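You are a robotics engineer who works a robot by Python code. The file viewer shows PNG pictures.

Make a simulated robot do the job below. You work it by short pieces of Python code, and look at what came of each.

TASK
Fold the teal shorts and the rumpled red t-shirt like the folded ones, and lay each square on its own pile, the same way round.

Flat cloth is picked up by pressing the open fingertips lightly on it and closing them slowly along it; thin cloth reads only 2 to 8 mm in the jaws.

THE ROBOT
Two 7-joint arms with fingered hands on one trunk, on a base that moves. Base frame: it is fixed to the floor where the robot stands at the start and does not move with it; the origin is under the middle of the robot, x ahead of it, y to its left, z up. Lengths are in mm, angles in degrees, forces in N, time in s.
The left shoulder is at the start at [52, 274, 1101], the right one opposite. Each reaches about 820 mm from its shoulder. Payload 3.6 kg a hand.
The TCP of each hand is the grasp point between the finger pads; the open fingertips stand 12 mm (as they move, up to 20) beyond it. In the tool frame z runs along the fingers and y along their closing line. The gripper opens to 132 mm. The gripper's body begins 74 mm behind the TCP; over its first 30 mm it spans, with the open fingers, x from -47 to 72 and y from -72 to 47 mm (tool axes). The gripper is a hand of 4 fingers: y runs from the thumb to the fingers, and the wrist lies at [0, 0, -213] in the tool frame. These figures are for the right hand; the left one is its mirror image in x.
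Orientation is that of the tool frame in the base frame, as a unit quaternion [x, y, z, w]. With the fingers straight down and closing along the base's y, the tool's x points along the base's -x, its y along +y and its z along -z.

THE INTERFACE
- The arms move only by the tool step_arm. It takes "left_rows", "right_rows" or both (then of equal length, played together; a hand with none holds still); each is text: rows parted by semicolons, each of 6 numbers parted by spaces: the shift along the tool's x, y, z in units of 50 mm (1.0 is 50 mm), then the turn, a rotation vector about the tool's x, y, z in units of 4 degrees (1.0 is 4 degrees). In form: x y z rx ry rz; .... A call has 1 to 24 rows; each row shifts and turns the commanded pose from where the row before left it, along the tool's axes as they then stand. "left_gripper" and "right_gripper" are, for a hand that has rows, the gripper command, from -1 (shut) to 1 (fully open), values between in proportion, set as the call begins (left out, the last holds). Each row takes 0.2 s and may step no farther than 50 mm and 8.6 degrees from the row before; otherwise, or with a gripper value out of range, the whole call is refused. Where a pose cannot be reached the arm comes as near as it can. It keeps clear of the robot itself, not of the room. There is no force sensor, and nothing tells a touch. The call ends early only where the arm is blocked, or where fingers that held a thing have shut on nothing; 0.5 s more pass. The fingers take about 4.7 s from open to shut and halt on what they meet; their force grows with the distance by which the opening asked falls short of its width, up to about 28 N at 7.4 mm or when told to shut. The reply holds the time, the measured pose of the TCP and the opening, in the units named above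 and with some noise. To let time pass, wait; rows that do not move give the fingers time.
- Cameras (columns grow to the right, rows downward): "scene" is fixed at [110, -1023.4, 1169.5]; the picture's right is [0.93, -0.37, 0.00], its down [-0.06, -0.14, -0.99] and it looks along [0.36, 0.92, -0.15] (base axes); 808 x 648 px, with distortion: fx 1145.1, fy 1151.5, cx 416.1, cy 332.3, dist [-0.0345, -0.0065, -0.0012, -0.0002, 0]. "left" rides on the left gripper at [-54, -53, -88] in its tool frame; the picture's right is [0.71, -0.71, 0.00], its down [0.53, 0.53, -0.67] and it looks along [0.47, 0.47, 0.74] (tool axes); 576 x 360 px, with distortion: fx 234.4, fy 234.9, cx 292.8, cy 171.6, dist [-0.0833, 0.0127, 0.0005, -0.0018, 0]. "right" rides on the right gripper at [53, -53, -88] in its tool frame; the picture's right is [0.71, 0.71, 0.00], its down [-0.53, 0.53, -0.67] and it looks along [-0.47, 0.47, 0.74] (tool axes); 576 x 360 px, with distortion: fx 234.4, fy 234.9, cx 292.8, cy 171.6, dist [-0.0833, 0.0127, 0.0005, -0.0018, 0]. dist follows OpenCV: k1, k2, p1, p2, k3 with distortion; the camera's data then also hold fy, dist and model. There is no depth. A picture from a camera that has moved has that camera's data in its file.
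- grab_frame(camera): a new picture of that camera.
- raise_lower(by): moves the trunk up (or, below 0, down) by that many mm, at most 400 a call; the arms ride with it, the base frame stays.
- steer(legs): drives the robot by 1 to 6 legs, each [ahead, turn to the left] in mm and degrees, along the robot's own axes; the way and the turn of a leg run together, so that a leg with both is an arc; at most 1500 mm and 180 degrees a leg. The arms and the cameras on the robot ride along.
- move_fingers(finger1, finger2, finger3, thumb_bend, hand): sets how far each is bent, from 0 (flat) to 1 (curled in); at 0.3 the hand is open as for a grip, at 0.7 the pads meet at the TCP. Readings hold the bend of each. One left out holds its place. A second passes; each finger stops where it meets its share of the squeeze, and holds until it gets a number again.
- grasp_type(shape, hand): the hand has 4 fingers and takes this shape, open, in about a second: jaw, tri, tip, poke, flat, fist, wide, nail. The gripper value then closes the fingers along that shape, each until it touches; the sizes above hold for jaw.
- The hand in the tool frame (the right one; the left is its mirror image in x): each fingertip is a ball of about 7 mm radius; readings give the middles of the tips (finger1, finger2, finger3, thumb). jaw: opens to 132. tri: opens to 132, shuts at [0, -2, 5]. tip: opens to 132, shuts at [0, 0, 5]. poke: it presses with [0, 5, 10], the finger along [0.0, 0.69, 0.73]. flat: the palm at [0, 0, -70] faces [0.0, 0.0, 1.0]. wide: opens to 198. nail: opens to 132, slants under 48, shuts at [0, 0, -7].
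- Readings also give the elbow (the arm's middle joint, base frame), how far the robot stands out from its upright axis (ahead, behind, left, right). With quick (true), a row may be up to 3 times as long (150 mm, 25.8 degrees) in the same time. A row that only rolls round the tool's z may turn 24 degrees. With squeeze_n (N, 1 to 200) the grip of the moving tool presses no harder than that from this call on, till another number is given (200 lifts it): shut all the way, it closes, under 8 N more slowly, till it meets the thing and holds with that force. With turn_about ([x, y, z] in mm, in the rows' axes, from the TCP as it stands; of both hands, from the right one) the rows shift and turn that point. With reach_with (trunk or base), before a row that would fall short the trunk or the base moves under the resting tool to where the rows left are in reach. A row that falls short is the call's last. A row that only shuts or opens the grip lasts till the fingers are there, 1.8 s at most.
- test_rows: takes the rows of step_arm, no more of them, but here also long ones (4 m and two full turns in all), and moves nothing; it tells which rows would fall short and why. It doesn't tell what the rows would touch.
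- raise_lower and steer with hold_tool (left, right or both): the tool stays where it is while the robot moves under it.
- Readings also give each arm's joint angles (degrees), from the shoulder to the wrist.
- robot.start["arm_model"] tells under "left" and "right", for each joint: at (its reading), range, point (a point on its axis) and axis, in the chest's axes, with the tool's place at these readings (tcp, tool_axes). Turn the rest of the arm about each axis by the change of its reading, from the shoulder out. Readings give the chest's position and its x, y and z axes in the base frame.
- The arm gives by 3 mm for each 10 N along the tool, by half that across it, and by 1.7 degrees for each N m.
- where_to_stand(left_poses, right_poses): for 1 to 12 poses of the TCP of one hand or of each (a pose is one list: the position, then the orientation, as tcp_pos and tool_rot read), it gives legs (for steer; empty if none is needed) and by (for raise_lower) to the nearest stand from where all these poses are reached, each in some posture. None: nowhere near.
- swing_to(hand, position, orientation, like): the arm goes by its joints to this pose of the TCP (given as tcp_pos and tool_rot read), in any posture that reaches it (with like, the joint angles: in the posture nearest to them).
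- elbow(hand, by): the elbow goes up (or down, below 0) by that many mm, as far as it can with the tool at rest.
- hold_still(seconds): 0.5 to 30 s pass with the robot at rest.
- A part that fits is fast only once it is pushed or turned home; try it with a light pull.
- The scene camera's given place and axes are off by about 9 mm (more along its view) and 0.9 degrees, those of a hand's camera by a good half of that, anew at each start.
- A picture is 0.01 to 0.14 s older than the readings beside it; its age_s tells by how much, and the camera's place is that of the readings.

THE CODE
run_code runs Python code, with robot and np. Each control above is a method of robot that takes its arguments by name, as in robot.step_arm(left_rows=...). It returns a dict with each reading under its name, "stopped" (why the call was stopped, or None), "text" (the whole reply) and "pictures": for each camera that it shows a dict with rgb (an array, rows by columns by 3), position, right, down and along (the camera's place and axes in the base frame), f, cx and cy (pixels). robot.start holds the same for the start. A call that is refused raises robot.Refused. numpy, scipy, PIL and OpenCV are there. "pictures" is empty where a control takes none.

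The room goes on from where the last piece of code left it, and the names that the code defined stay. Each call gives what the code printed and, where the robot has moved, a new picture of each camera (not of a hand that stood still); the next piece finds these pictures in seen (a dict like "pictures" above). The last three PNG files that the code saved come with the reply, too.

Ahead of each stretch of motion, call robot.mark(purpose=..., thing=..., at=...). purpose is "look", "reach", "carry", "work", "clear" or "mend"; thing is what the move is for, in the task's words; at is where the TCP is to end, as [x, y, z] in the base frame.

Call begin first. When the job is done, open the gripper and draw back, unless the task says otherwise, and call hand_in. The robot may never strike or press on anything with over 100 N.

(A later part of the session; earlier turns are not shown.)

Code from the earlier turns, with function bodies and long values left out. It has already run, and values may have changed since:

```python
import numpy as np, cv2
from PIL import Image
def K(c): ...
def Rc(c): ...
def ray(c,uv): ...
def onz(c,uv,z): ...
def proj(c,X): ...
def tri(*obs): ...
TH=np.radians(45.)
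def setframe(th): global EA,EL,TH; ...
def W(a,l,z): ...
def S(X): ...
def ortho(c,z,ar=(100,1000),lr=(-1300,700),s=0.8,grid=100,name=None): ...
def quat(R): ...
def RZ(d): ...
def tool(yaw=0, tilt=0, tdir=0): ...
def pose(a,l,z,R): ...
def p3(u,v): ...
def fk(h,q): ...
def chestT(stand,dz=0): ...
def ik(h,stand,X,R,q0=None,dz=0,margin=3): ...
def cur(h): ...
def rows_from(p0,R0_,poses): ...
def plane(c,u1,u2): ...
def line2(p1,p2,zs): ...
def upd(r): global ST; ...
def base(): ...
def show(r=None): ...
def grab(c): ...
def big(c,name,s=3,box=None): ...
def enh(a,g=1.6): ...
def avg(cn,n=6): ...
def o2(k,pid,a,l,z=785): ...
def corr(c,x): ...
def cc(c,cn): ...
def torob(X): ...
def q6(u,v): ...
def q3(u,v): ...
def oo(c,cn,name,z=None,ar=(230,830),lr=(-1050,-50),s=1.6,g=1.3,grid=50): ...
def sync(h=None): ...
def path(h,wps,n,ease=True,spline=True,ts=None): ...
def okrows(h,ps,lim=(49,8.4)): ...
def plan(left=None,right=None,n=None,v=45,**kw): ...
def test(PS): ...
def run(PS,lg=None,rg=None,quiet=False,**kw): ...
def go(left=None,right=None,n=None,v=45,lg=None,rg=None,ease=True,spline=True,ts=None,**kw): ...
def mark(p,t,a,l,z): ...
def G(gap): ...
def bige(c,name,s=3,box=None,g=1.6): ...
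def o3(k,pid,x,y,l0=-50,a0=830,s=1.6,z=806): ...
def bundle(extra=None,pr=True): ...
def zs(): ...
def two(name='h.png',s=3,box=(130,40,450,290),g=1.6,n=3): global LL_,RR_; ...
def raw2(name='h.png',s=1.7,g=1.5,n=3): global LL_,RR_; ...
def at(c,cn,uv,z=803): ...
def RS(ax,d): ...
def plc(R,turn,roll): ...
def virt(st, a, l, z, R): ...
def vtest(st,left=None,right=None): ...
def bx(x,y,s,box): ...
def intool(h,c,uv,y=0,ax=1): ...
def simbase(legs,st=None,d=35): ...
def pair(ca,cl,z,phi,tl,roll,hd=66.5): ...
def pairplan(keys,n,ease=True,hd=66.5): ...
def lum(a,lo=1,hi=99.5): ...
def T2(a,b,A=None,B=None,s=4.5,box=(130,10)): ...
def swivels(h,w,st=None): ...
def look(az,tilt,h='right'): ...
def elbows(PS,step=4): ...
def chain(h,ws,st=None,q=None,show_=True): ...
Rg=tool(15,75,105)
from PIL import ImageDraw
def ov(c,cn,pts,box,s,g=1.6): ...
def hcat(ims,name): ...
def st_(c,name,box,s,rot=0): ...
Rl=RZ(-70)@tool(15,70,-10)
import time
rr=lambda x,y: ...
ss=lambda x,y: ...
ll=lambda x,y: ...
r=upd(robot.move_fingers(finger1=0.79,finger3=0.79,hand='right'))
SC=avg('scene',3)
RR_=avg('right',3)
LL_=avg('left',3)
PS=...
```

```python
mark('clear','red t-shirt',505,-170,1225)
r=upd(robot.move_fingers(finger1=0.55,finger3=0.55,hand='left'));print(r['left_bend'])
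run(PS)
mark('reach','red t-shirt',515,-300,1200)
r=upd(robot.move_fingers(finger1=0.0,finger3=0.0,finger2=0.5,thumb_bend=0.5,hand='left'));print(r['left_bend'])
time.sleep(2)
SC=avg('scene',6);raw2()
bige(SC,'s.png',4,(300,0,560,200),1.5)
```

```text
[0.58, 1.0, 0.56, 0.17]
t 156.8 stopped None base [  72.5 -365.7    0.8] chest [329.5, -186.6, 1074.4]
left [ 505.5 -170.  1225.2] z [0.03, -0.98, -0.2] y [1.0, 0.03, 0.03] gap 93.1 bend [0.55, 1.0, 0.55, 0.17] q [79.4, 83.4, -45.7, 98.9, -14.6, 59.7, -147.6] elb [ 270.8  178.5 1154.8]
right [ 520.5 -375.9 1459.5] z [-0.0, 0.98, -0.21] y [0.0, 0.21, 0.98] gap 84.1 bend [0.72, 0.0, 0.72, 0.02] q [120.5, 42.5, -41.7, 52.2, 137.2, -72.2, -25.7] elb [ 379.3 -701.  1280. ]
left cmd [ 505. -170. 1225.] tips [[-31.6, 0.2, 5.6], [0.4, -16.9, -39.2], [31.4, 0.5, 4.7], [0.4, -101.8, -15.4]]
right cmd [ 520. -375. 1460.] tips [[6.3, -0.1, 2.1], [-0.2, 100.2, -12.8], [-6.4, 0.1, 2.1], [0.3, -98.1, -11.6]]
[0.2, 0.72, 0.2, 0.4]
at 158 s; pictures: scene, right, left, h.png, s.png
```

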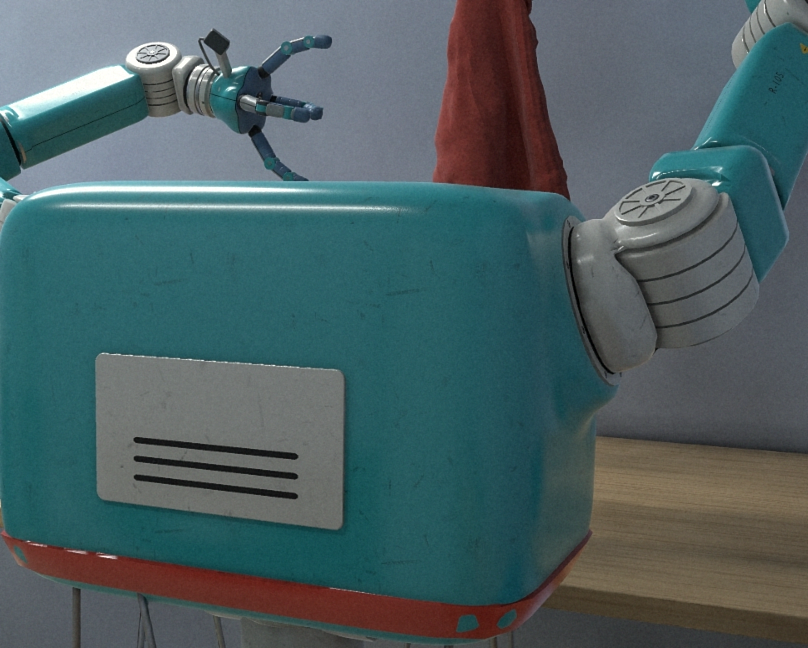

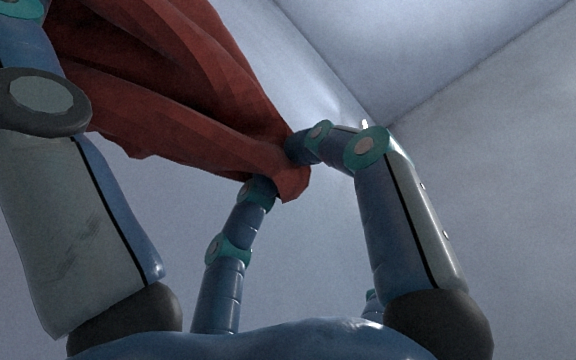

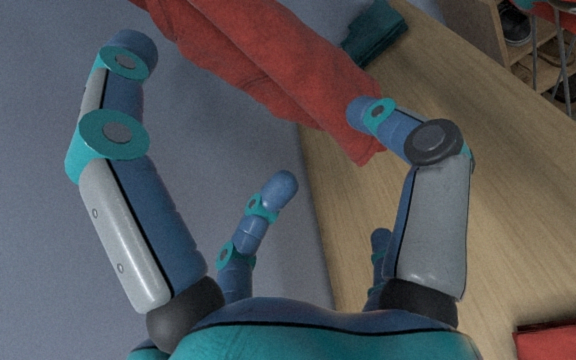

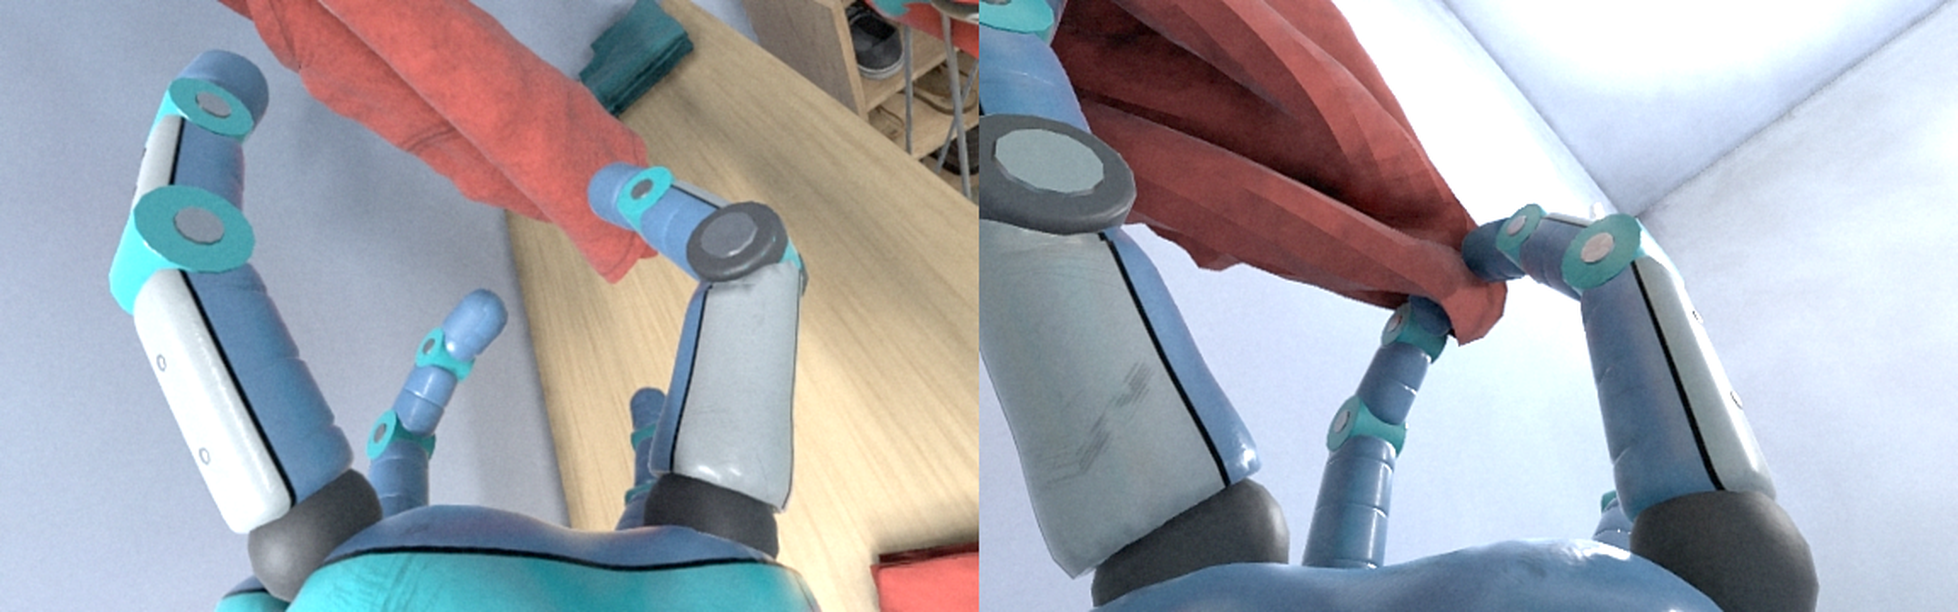

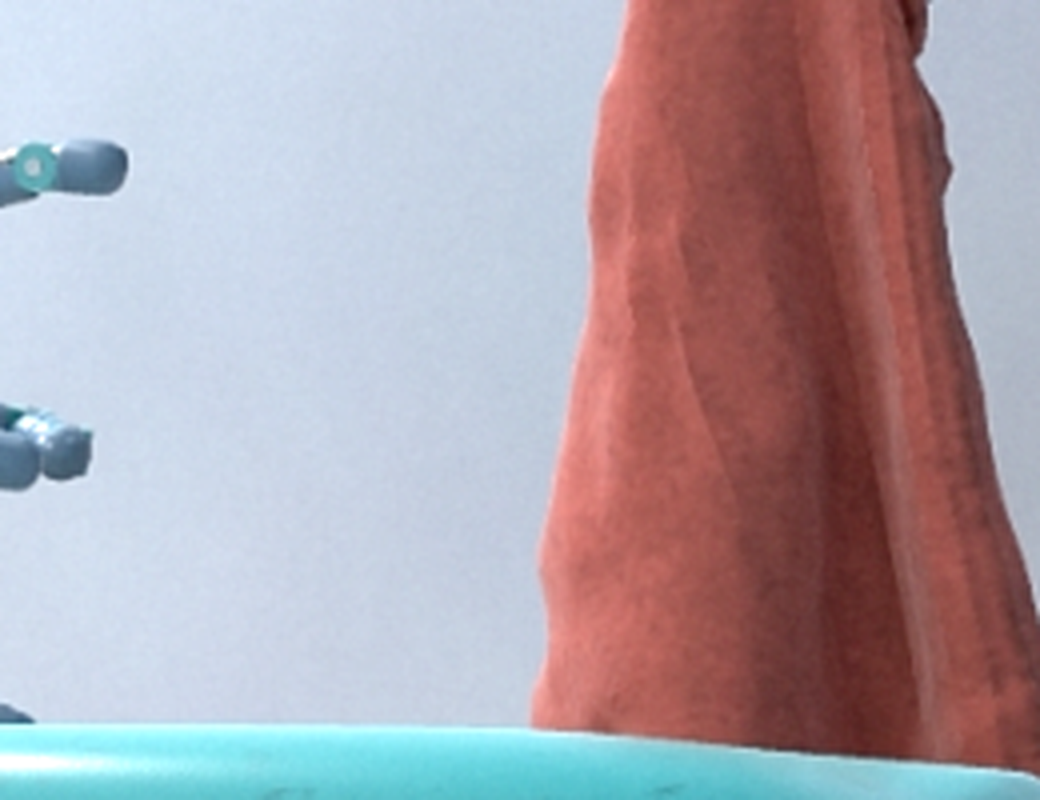

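```python
import cv2
time.sleep(2)
SC=avg('scene',8);LL_=avg('left',10);RR_=avg('right',6)
def vplane(c,cn,name,l=None,a=None,ur=(400,680),zr=(880,1400),s=2.4,g=1.5,grid=50,ret=False,stretch=False):
    cq=cc(c,cn);U,Z=np.meshgrid(np.arange(ur[0],ur[1],1/s),np.arange(zr[1],zr[0],-1/s))
    A,L=(U,np.full_like(U,l)) if l is not None else (np.full_like(U,a),U)
    X=W(0,0,0)+A[...,None]*EA+L[...,None]*EL+Z[...,None]*np.array([0,0,1.])
    uv=proj(cq,X.reshape(-1,3)).reshape(*U.shape,2).astype(np.float32)
    src=enh(c['rgb'],g)
    if stretch:
        a_=c['rgb'].astype(float);m=(a_[...,0]>1.35*a_[...,1])&(a_[...,0]>1.3*a_[...,2]);g_=a_.mean(2);lo,hi=np.percentile(g_[m],[3,99.5]);g_=np.clip((g_-lo)/(hi-lo),0,1)
        src=np.where(m[...,None],np.stack([g_,g_*.9,g_*.85],-1)*255,np.clip(a_*1.3,0,255)*[.5,.7,1]).astype(np.uint8)
    o=cv2.remap(src,uv[...,0],uv[...,1],cv2.INTER_CUBIC);im=Image.fromarray(o);d=ImageDraw.Draw(im)
    for u in range(-(-ur[0]//grid)*grid,ur[1],grid): d.line([((u-ur[0])*s,0),((u-ur[0])*s,12)],fill='yellow');d.text(((u-ur[0])*s+2,12),str(u),fill='yellow')
    for z in range(-(-zr[0]//grid)*grid,zr[1],grid): d.line([(0,(zr[1]-z)*s),(12,(zr[1]-z)*s)],fill='yellow');d.text((14,(zr[1]-z)*s-5),str(z),fill='yellow')
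    if ret: return im
    im.save(name)
hcat([vplane(LL_,'l',None,l=-340,ret=True),vplane(LL_,'l',None,l=-340,ret=True,stretch=True)],'o.png')
st_(SC,'s.png',(400,0,600,200),5)
print(S(cc(LL_,'l')['position']))
```

```text
[ 450.3  -93.9 1294.3]
at 158 s; pictures: o.png, s.png
```

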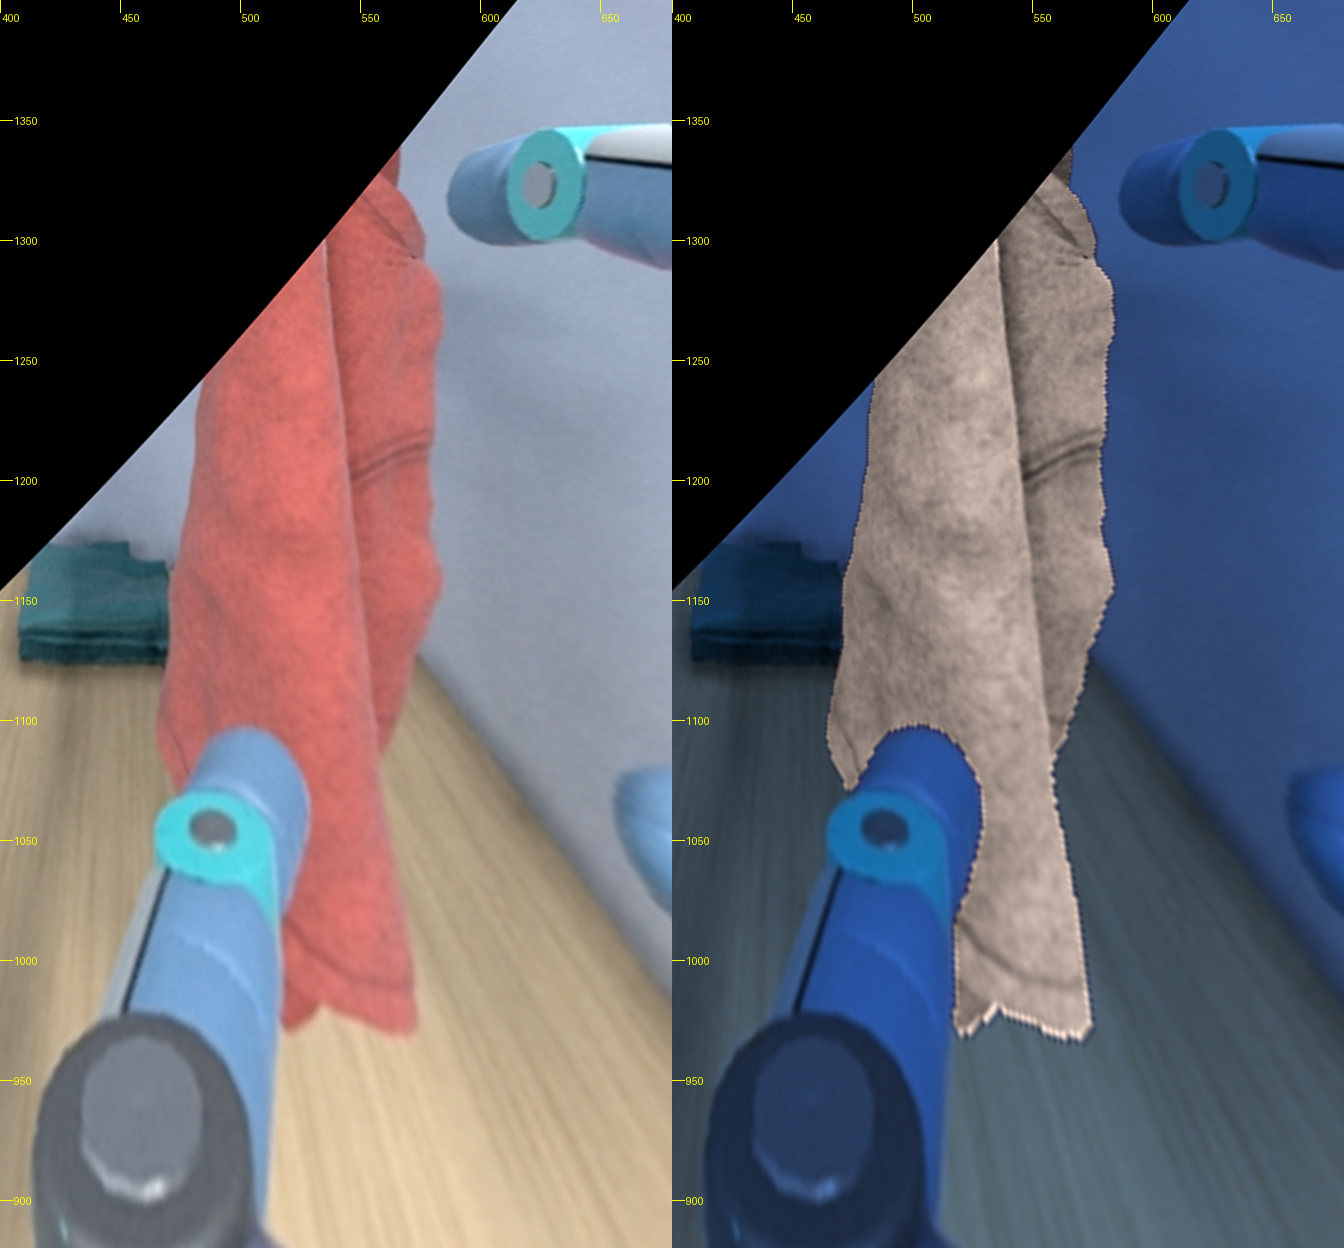

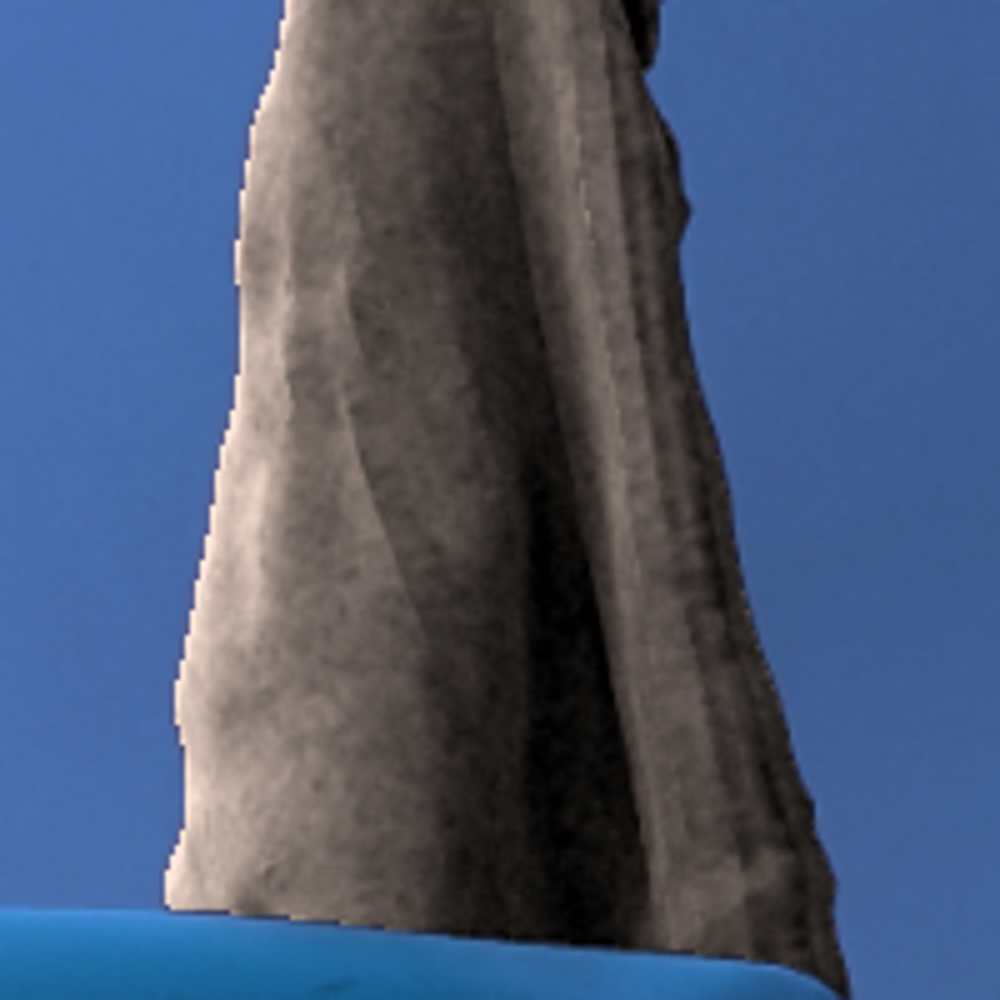

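```python
bR=(30,0,330,220);st_(RR_,'r.png',bR,5)
cR,cL=cc(RR_,'r'),cc(LL_,'l')
print(S(cR['position']))
im=Image.open('r.png');d=ImageDraw.Draw(im)
for (a_,z_),col in (((576,1295),'yellow'),((583,1275),'orange'),((580,1216),'lime'),((584,1158),'cyan')):
    o=cL['position'];X=W(a_,-340,z_)
    for l_ in range(-320,-440,-20):
        t=(l_-S(o)[1])/(-340-S(o)[1]);Y=o+t*(X-o);u=(proj(cR,Y)[0]-bR[:2]+.5)*5
        d.ellipse([u[0]-3,u[1]-3,u[0]+3,u[1]+3],fill=col);d.text((u[0]+4,u[1]),str(l_),fill=col)
im.save('r.png')
```

```text
[ 473.1 -466.1 1429.4]
at 158 s; pictures: r.png
```

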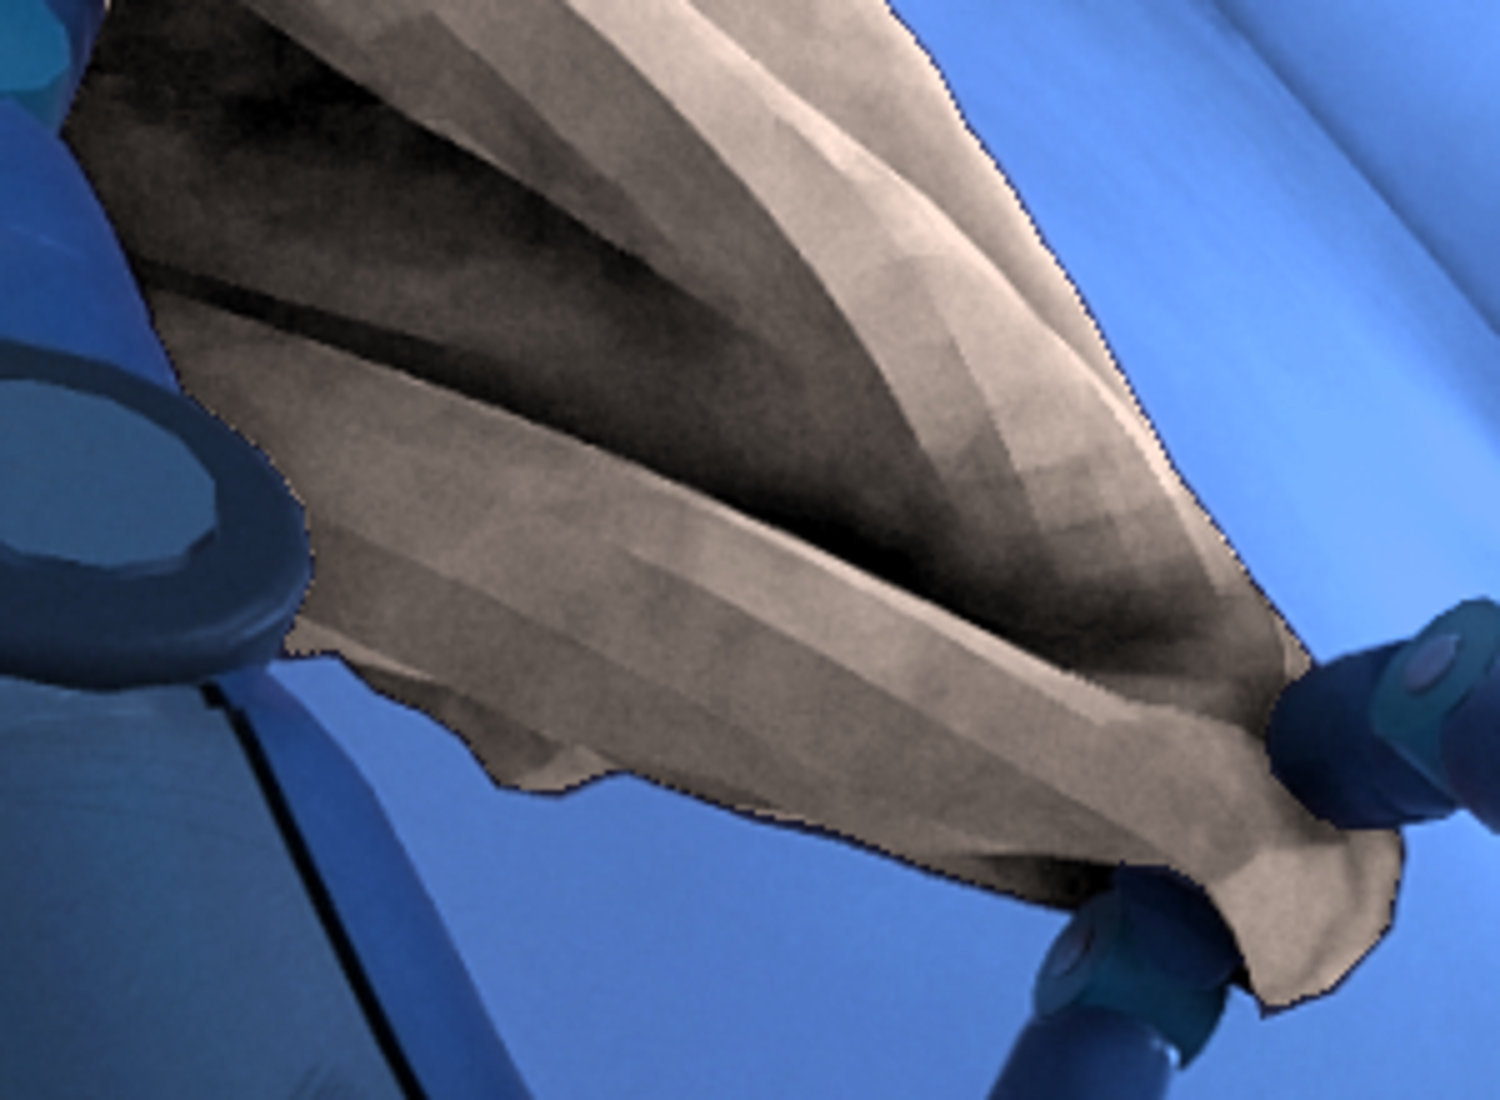

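```python
def zdir(R): return RZ(-np.degrees(TH))@R[:,2]
for azr,azl in ((130,-125),(135,-120),(140,-115)):
    print(azr,azl)
    Pr=np.array([415,-335,1385.]);F=Pr+RZ(azr-90)@np.array([62,10,-245.])
    Rr=tool(azr-90,78,azr);Rl=tool(azl,75,azl)
    chain('right',[(*Pr,Rr)]);chain('left',[(*(F-100*zdir(Rl)),Rl),(*F,Rl)])
```

```text
130 -125
   r [ 415. -335. 1385.] err 0 [110.  30. -32.  59. 153. -87. -40.] elb [ 420. -648. 1220.] wr [ 549. -495. 1429.]
   l [ 511. -208. 1166.] err 0 [  86.   55.  -52.   71.  -16.   97. -161.] elb [ 386.   82. 1123.] wr [ 629.  -40. 1221.]
   l [ 456. -287. 1140.] err 0 [  83.   54.  -52.   91.  -18.   78. -158.] elb [ 387.   83. 1108.] wr [ 574. -119. 1195.]
135 -120
   r [ 415. -335. 1385.] err 0 [112.  26. -31.  52. 155. -93. -43.] elb [ 418. -628. 1225.] wr [ 562. -482. 1429.]
   l [ 500. -200. 1166.] err 0 [  83.   61.  -50.   79.  -15.   90. -159.] elb [ 366.  110. 1122.] wr [ 603.  -22. 1221.]
   l [ 452. -284. 1140.] err 0 [  81.   59.  -52.   96.  -18.   72. -156.] elb [ 373.  103. 1110.] wr [ 555. -106. 1195.]
140 -115
   r [ 415. -335. 1385.] err 0 [ 114.   23.  -31.   44.  156. -100.  -46.] elb [ 413. -606. 1232.] wr [ 575. -469. 1429.]
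   l [ 488. -194. 1166.] err 0 [  80.   67.  -49.   87.  -15.   84. -158.] elb [ 343.  135. 1122.] wr [ 575.   -7. 1221.]
   l [ 447. -281. 1140.] err 0 [  80.   63.  -52.  102.  -19.   65. -154.] elb [ 358.  120. 1113.] wr [ 534.  -95. 1195.]
at 158 s; pictures: none, as the robot has not moved
```

```python
HA=dict(L=LL_,R=RR_,S=SC,p=cur('right'))
azr,azl=135,-120
Pr=np.array([412,-335,1410.]);F=Pr+RZ(azr-90)@np.array([62,10,-245.])
Rr=tool(azr-90,78,azr);Rl=tool(azl,75,azl)
PS=plan(left=[(*(F-105*zdir(Rl)),Rl)],right=[(*Pr,Rr)],n=12)
r=test(PS)
if 'every row' in r['text']:
    mark('reach','red t-shirt',*F)
    run(PS)
    time.sleep(2.4)
    SC=avg('scene',6);raw2()
    st_(SC,'s.png',(330,0,580,200),4.5)
```

```text
12 every row is in reach
left fingertips at the last pose, as now bent (base frame): [[488.0, 216.0, 1273.0], [492.0, 239.0, 1193.0], [476.0, 257.0, 1112.0], [446.0, 216.0, 1191.0]]
right fingertips at the last pose, as now bent (base frame): [[524.0, 68.0, 1409.0], [517.0, 74.0, 1510.0], [523.0, 80.0, 1409.0], [558.0, 75.0, 1316.0]]
t 161.1 stopped None base [  72.5 -365.7    0.8] chest [329.5, -186.7, 1074.3]
left [ 499.6 -196.  1192.2] z [-0.49, -0.84, -0.26] y [0.86, -0.5, 0.0] gap 92.3 bend [0.0, 0.5, 0.0, 0.5] q [85.6, 61.3, -49.9, 76.0, -14.2, 92.8, -157.0] elb [ 364.9  103.2 1135.9]
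right [ 412.3 -335.3 1409.4] z [-0.69, 0.7, -0.2] y [-0.15, 0.14, 0.98] gap 84.1 bend [0.71, 0.0, 0.72, 0.02] q [115.5, 21.4, -21.2, 43.7, 145.9, -98.0, -39.7] elb [ 407.  -604.3 1239. ]
left cmd [ 499.5 -196.3 1192.2] tips [[-98.1, 0.2, -12.1], [0.3, 39.9, 4.7], [98.5, 0.3, -12.0], [-0.2, -39.2, 5.4]]
right cmd [ 412. -335. 1410.] tips [[6.3, -0.1, 2.1], [-0.2, 100.2, -12.8], [-6.4, 0.1, 2.1], [0.3, -98.1, -11.6]]
at 163 s; pictures: scene, right, left, h.png, s.png
```

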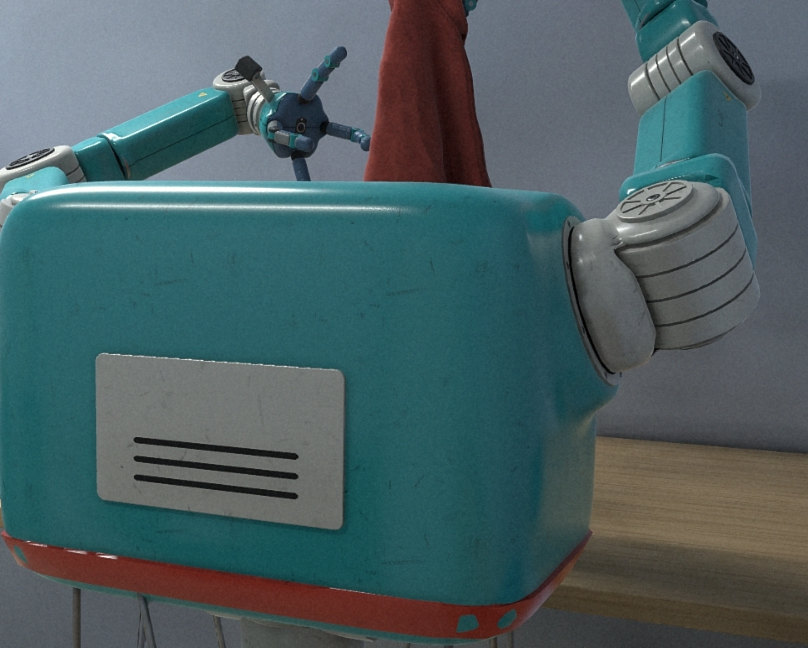

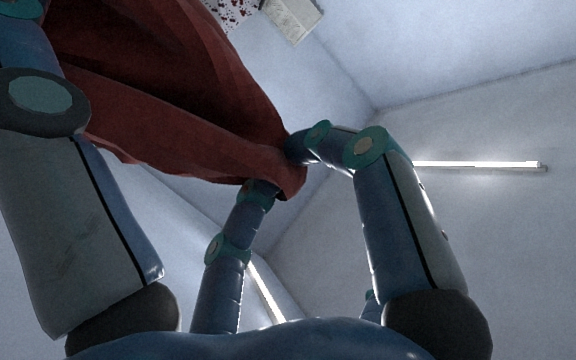

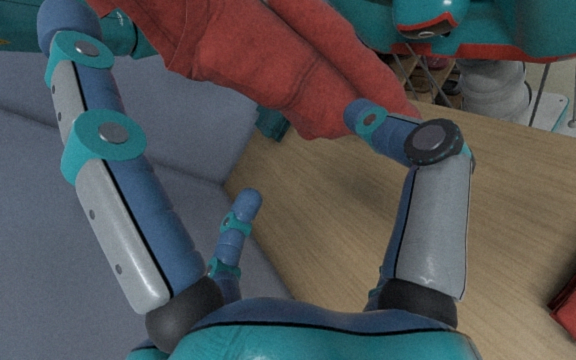

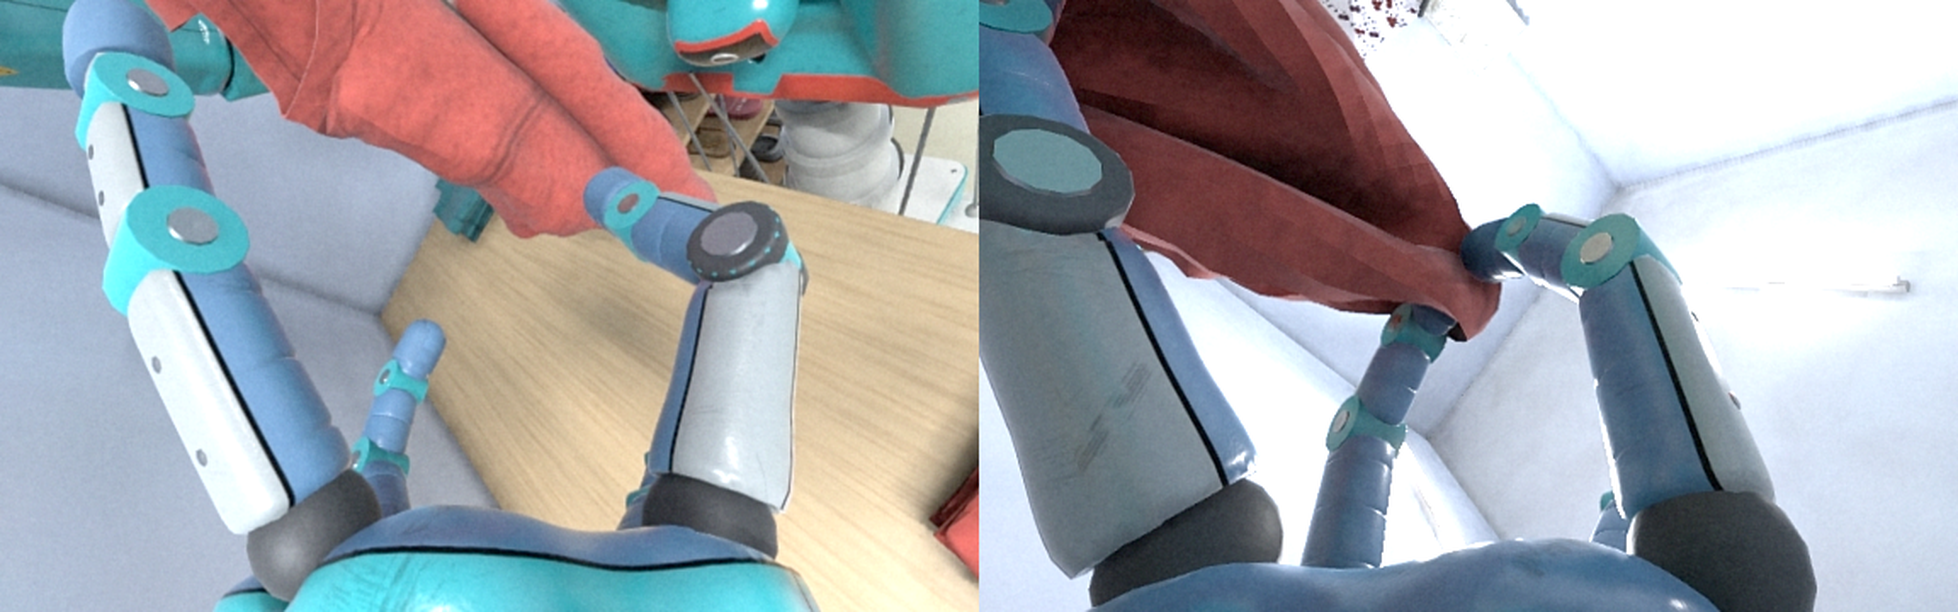

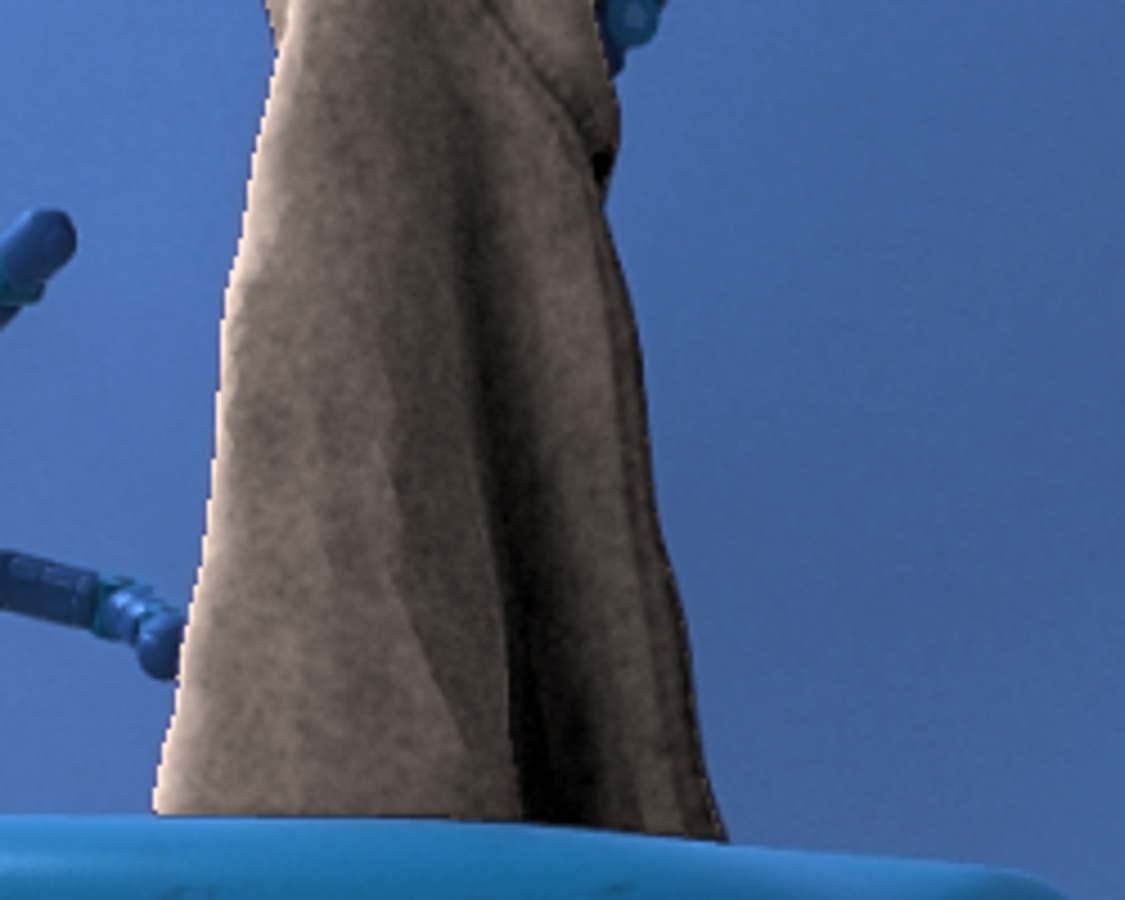

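```python
time.sleep(2)
LL_=avg('left',10);HB=dict(L=LL_,p=cur('right'))
bA=(120,0,400,180);bB=(110,0,420,160)
st_(HA['L'],'r.png',bA,5);st_(LL_,'l.png',bB,5)
print(S(cc(LL_,'l')['position']))
```

```text
[ 491.5 -107.5 1267.1]
at 163 s; pictures: r.png, l.png
```

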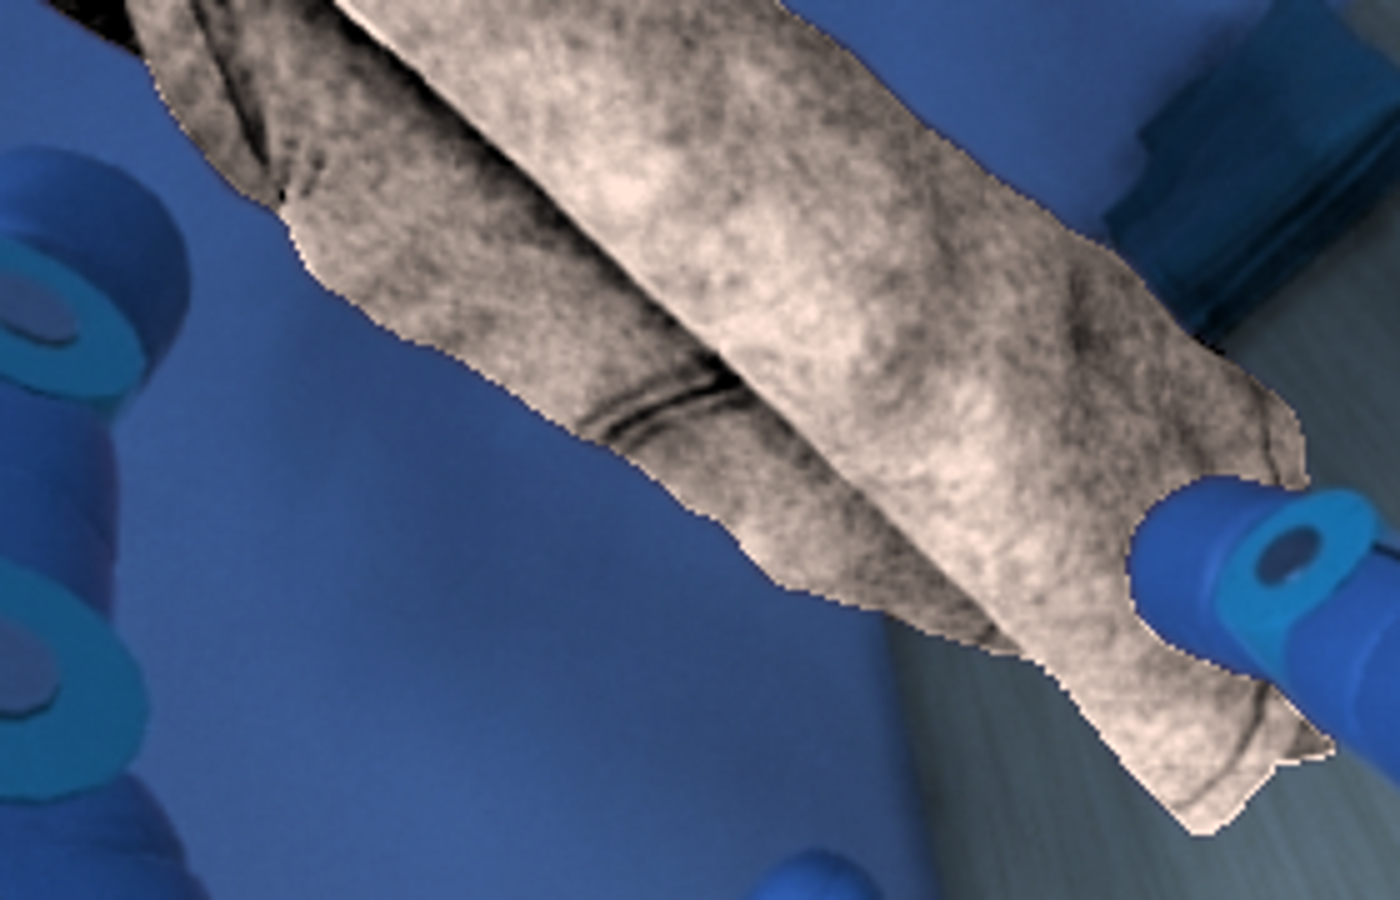

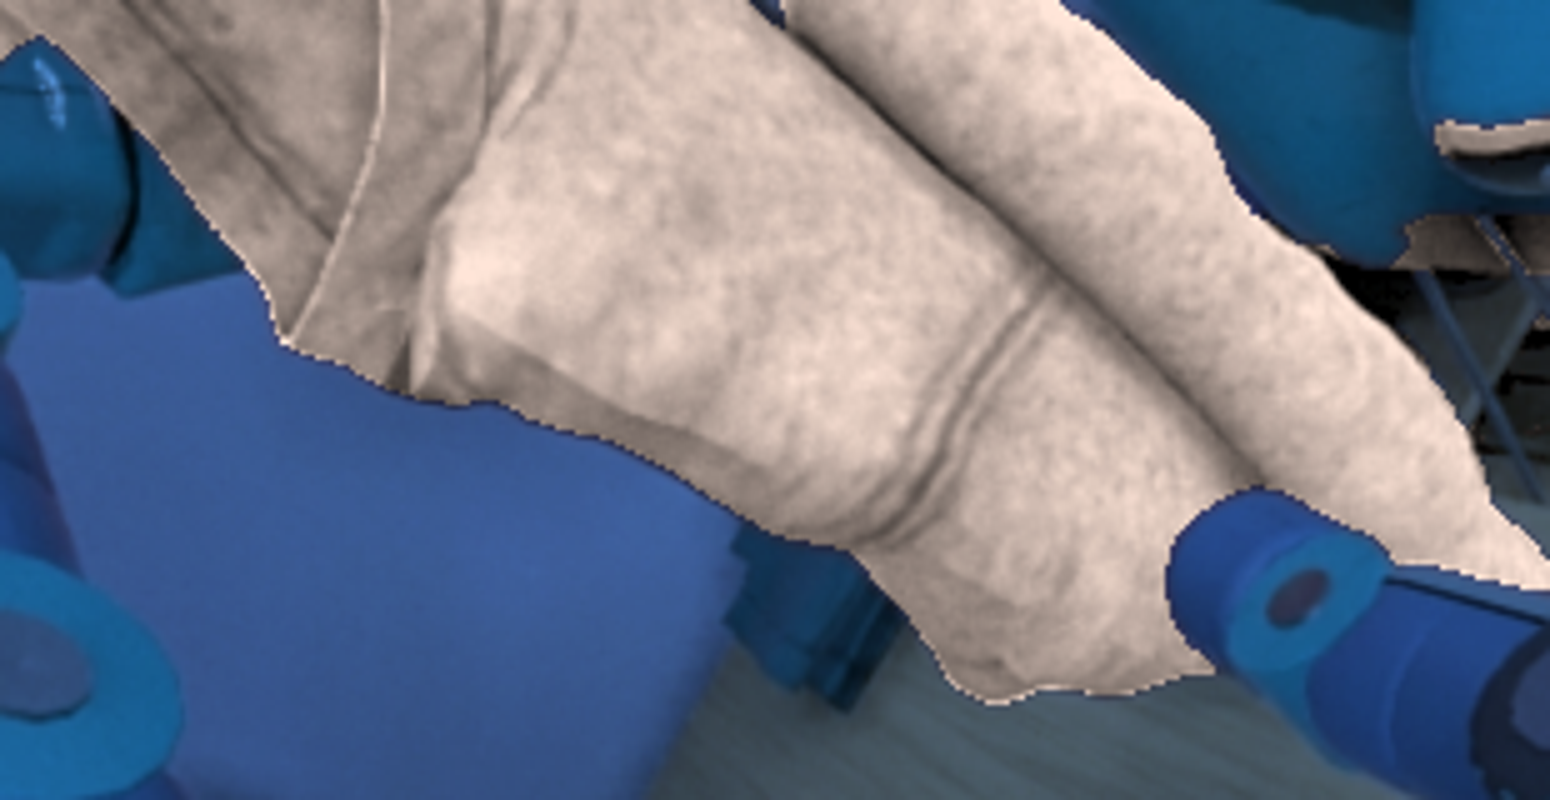

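```python
def moved(c,pA,pB):
    c=dict(c);Rm=pB[1]@pA[1].T
    c['position']=Rm@(c['position']-pA[0])+pB[0]
    for k in ('right','down','along'): c[k]=Rm@c[k]
    return c
cA=moved(cc(HA['L'],'l'),HA['p'],HB['p']);cB=cc(HB['L'],'l')
for nm,a_,b_ in (('seam edge',(605,440),(865,545)),('collar line',(275,190),(412,350)),('bump',(780,585),(985,700)),('seam mid',(720,385),(950,440))):
    X,e=tri((cA,bx(*a_,5,bA)),(cB,bx(*b_,5,bB)));print(nm,S(X),e)
print(S(cA['position']),S(cB['position']))
```

```text
seam edge [ 471.4 -285.4 1156.3] [5.4, 5.4]
collar line [ 485.1 -293.4 1240.8] [3.9, 3.9]
bump [ 478.9 -287.9 1097.5] [17.7, 17.7]
seam mid [ 443.7 -304.7 1142.8] [3.6, 3.6]
[ 165.  -183.5 1244. ] [ 491.5 -107.5 1267.1]
at 163 s; pictures: none, as the robot has not moved
```

```python
F=np.array([455,-297,1160.])
for azl in (-135,-145,-155):
  for tl in (75,60):
    Rl=tool(azl,tl,azl);print(azl,tl)
    chain('left',[(*(F-65*zdir(Rl)),Rl),(*F,Rl)])
```

```text
-135 75
   l [ 499. -253. 1177.] err 0 [  91.   46.  -53.   64.  -16.  103. -161.] elb [ 412.   32. 1131.] wr [ 645. -107. 1232.]
   l [ 455. -297. 1160.] err 0 [  88.   47.  -53.   81.  -16.   89. -159.] elb [ 409.   42. 1118.] wr [ 600. -152. 1215.]
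-135 60
   l [ 495. -257. 1192.] err 0 [  99.   46.  -55.   63.  -24.  106. -160.] elb [ 408.   19. 1175.] wr [ 625. -127. 1299.]
   l [ 455. -297. 1160.] err 0 [  95.   47.  -55.   80.  -24.   93. -157.] elb [ 407.   33. 1157.] wr [ 585. -167. 1266.]
-145 75
   l [ 506. -261. 1177.] err 6 [  97.   40.  -63.   54.   -9.  112. -169.] elb [ 422.   -8. 1152.] wr [ 675. -143. 1232.]
   l [ 455. -297. 1160.] err 0 [  95.   43.  -63.   72.   -9.  100. -168.] elb [ 418.   11. 1143.] wr [ 624. -179. 1215.]
-145 60
   l [ 501. -265. 1192.] err 9 [ 105.   42.  -64.   55.  -18.  112. -169.] elb [ 412.  -11. 1192.] wr [ 652. -159. 1299.]
   l [ 455. -297. 1160.] err 0 [ 101.   44.  -64.   72.  -19.  102. -167.] elb [ 412.    4. 1177.] wr [ 606. -191. 1266.]
-155 75
   l [ 512. -270. 1177.] err 33 [  96.   38.  -61.   54.  -10.  112. -169.] elb [ 426.  -17. 1145.] wr [ 698. -184. 1232.]
   l [ 455. -297. 1160.] err 0 [  96.   35.  -60.   62.  -10.  111. -169.] elb [ 429.  -29. 1139.] wr [ 641. -210. 1215.]
-155 60
   l [ 506. -273. 1192.] err 35 [ 103.   39.  -60.   57.  -21.  112. -169.] elb [ 418.  -18. 1181.] wr [ 673. -195. 1299.]
   l [ 455. -297. 1160.] err 2 [ 100.   36.  -59.   64.  -22.  112. -169.] elb [ 424.  -30. 1166.] wr [ 622. -219. 1266.]
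at 163 s; pictures: none, as the robot has not moved
```

```python
azl=-135;Rl=tool(azl,88,azl)
PS=plan(left=[(*(F-55*zdir(Rl)),Rl)],n=6)
r=test(PS)
if 'every row' in r['text']:
    run(PS);time.sleep(1)
    LL_=avg('left',10);HC=dict(L=LL_)
    bC=(110,0,420,200);st_(LL_,'l.png',bC,5);print(S(cc(LL_,'l')['position']))
```

```text
6 every row is in reach
left fingertips at the last pose, as now bent (base frame): [[524.0, 196.0, 1260.0], [564.0, 184.0, 1162.0], [524.0, 202.0, 1065.0], [486.0, 181.0, 1162.0]]
t 164.3 stopped None base [  72.5 -365.7    0.8] chest [329.5, -186.5, 1073.9]
left [ 494.1 -257.5 1162.2] z [-0.71, -0.71, -0.03] y [0.71, -0.71, 0.0] gap 92.3 bend [0.0, 0.5, 0.0, 0.5] q [80.8, 44.1, -46.9, 69.4, -10.7, 97.6, -161.1] elb [ 409.    38.1 1082. ]
right [ 412.2 -335.2 1409.6] z [-0.69, 0.7, -0.2] y [-0.15, 0.14, 0.98] gap 84.1 bend [0.71, 0.0, 0.72, 0.02] q [115.7, 21.5, -21.2, 43.6, 145.9, -98.1, -39.6] elb [ 406.3 -603.6 1240. ]
left cmd [ 493.9 -258.1 1161.9] tips [[-98.1, 0.2, -12.1], [0.3, 39.9, 4.7], [98.5, 0.3, -12.0], [-0.2, -39.2, 5.4]]
[ 519.5 -159.3 1218.4]
at 165 s; pictures: scene, left, l.png
```

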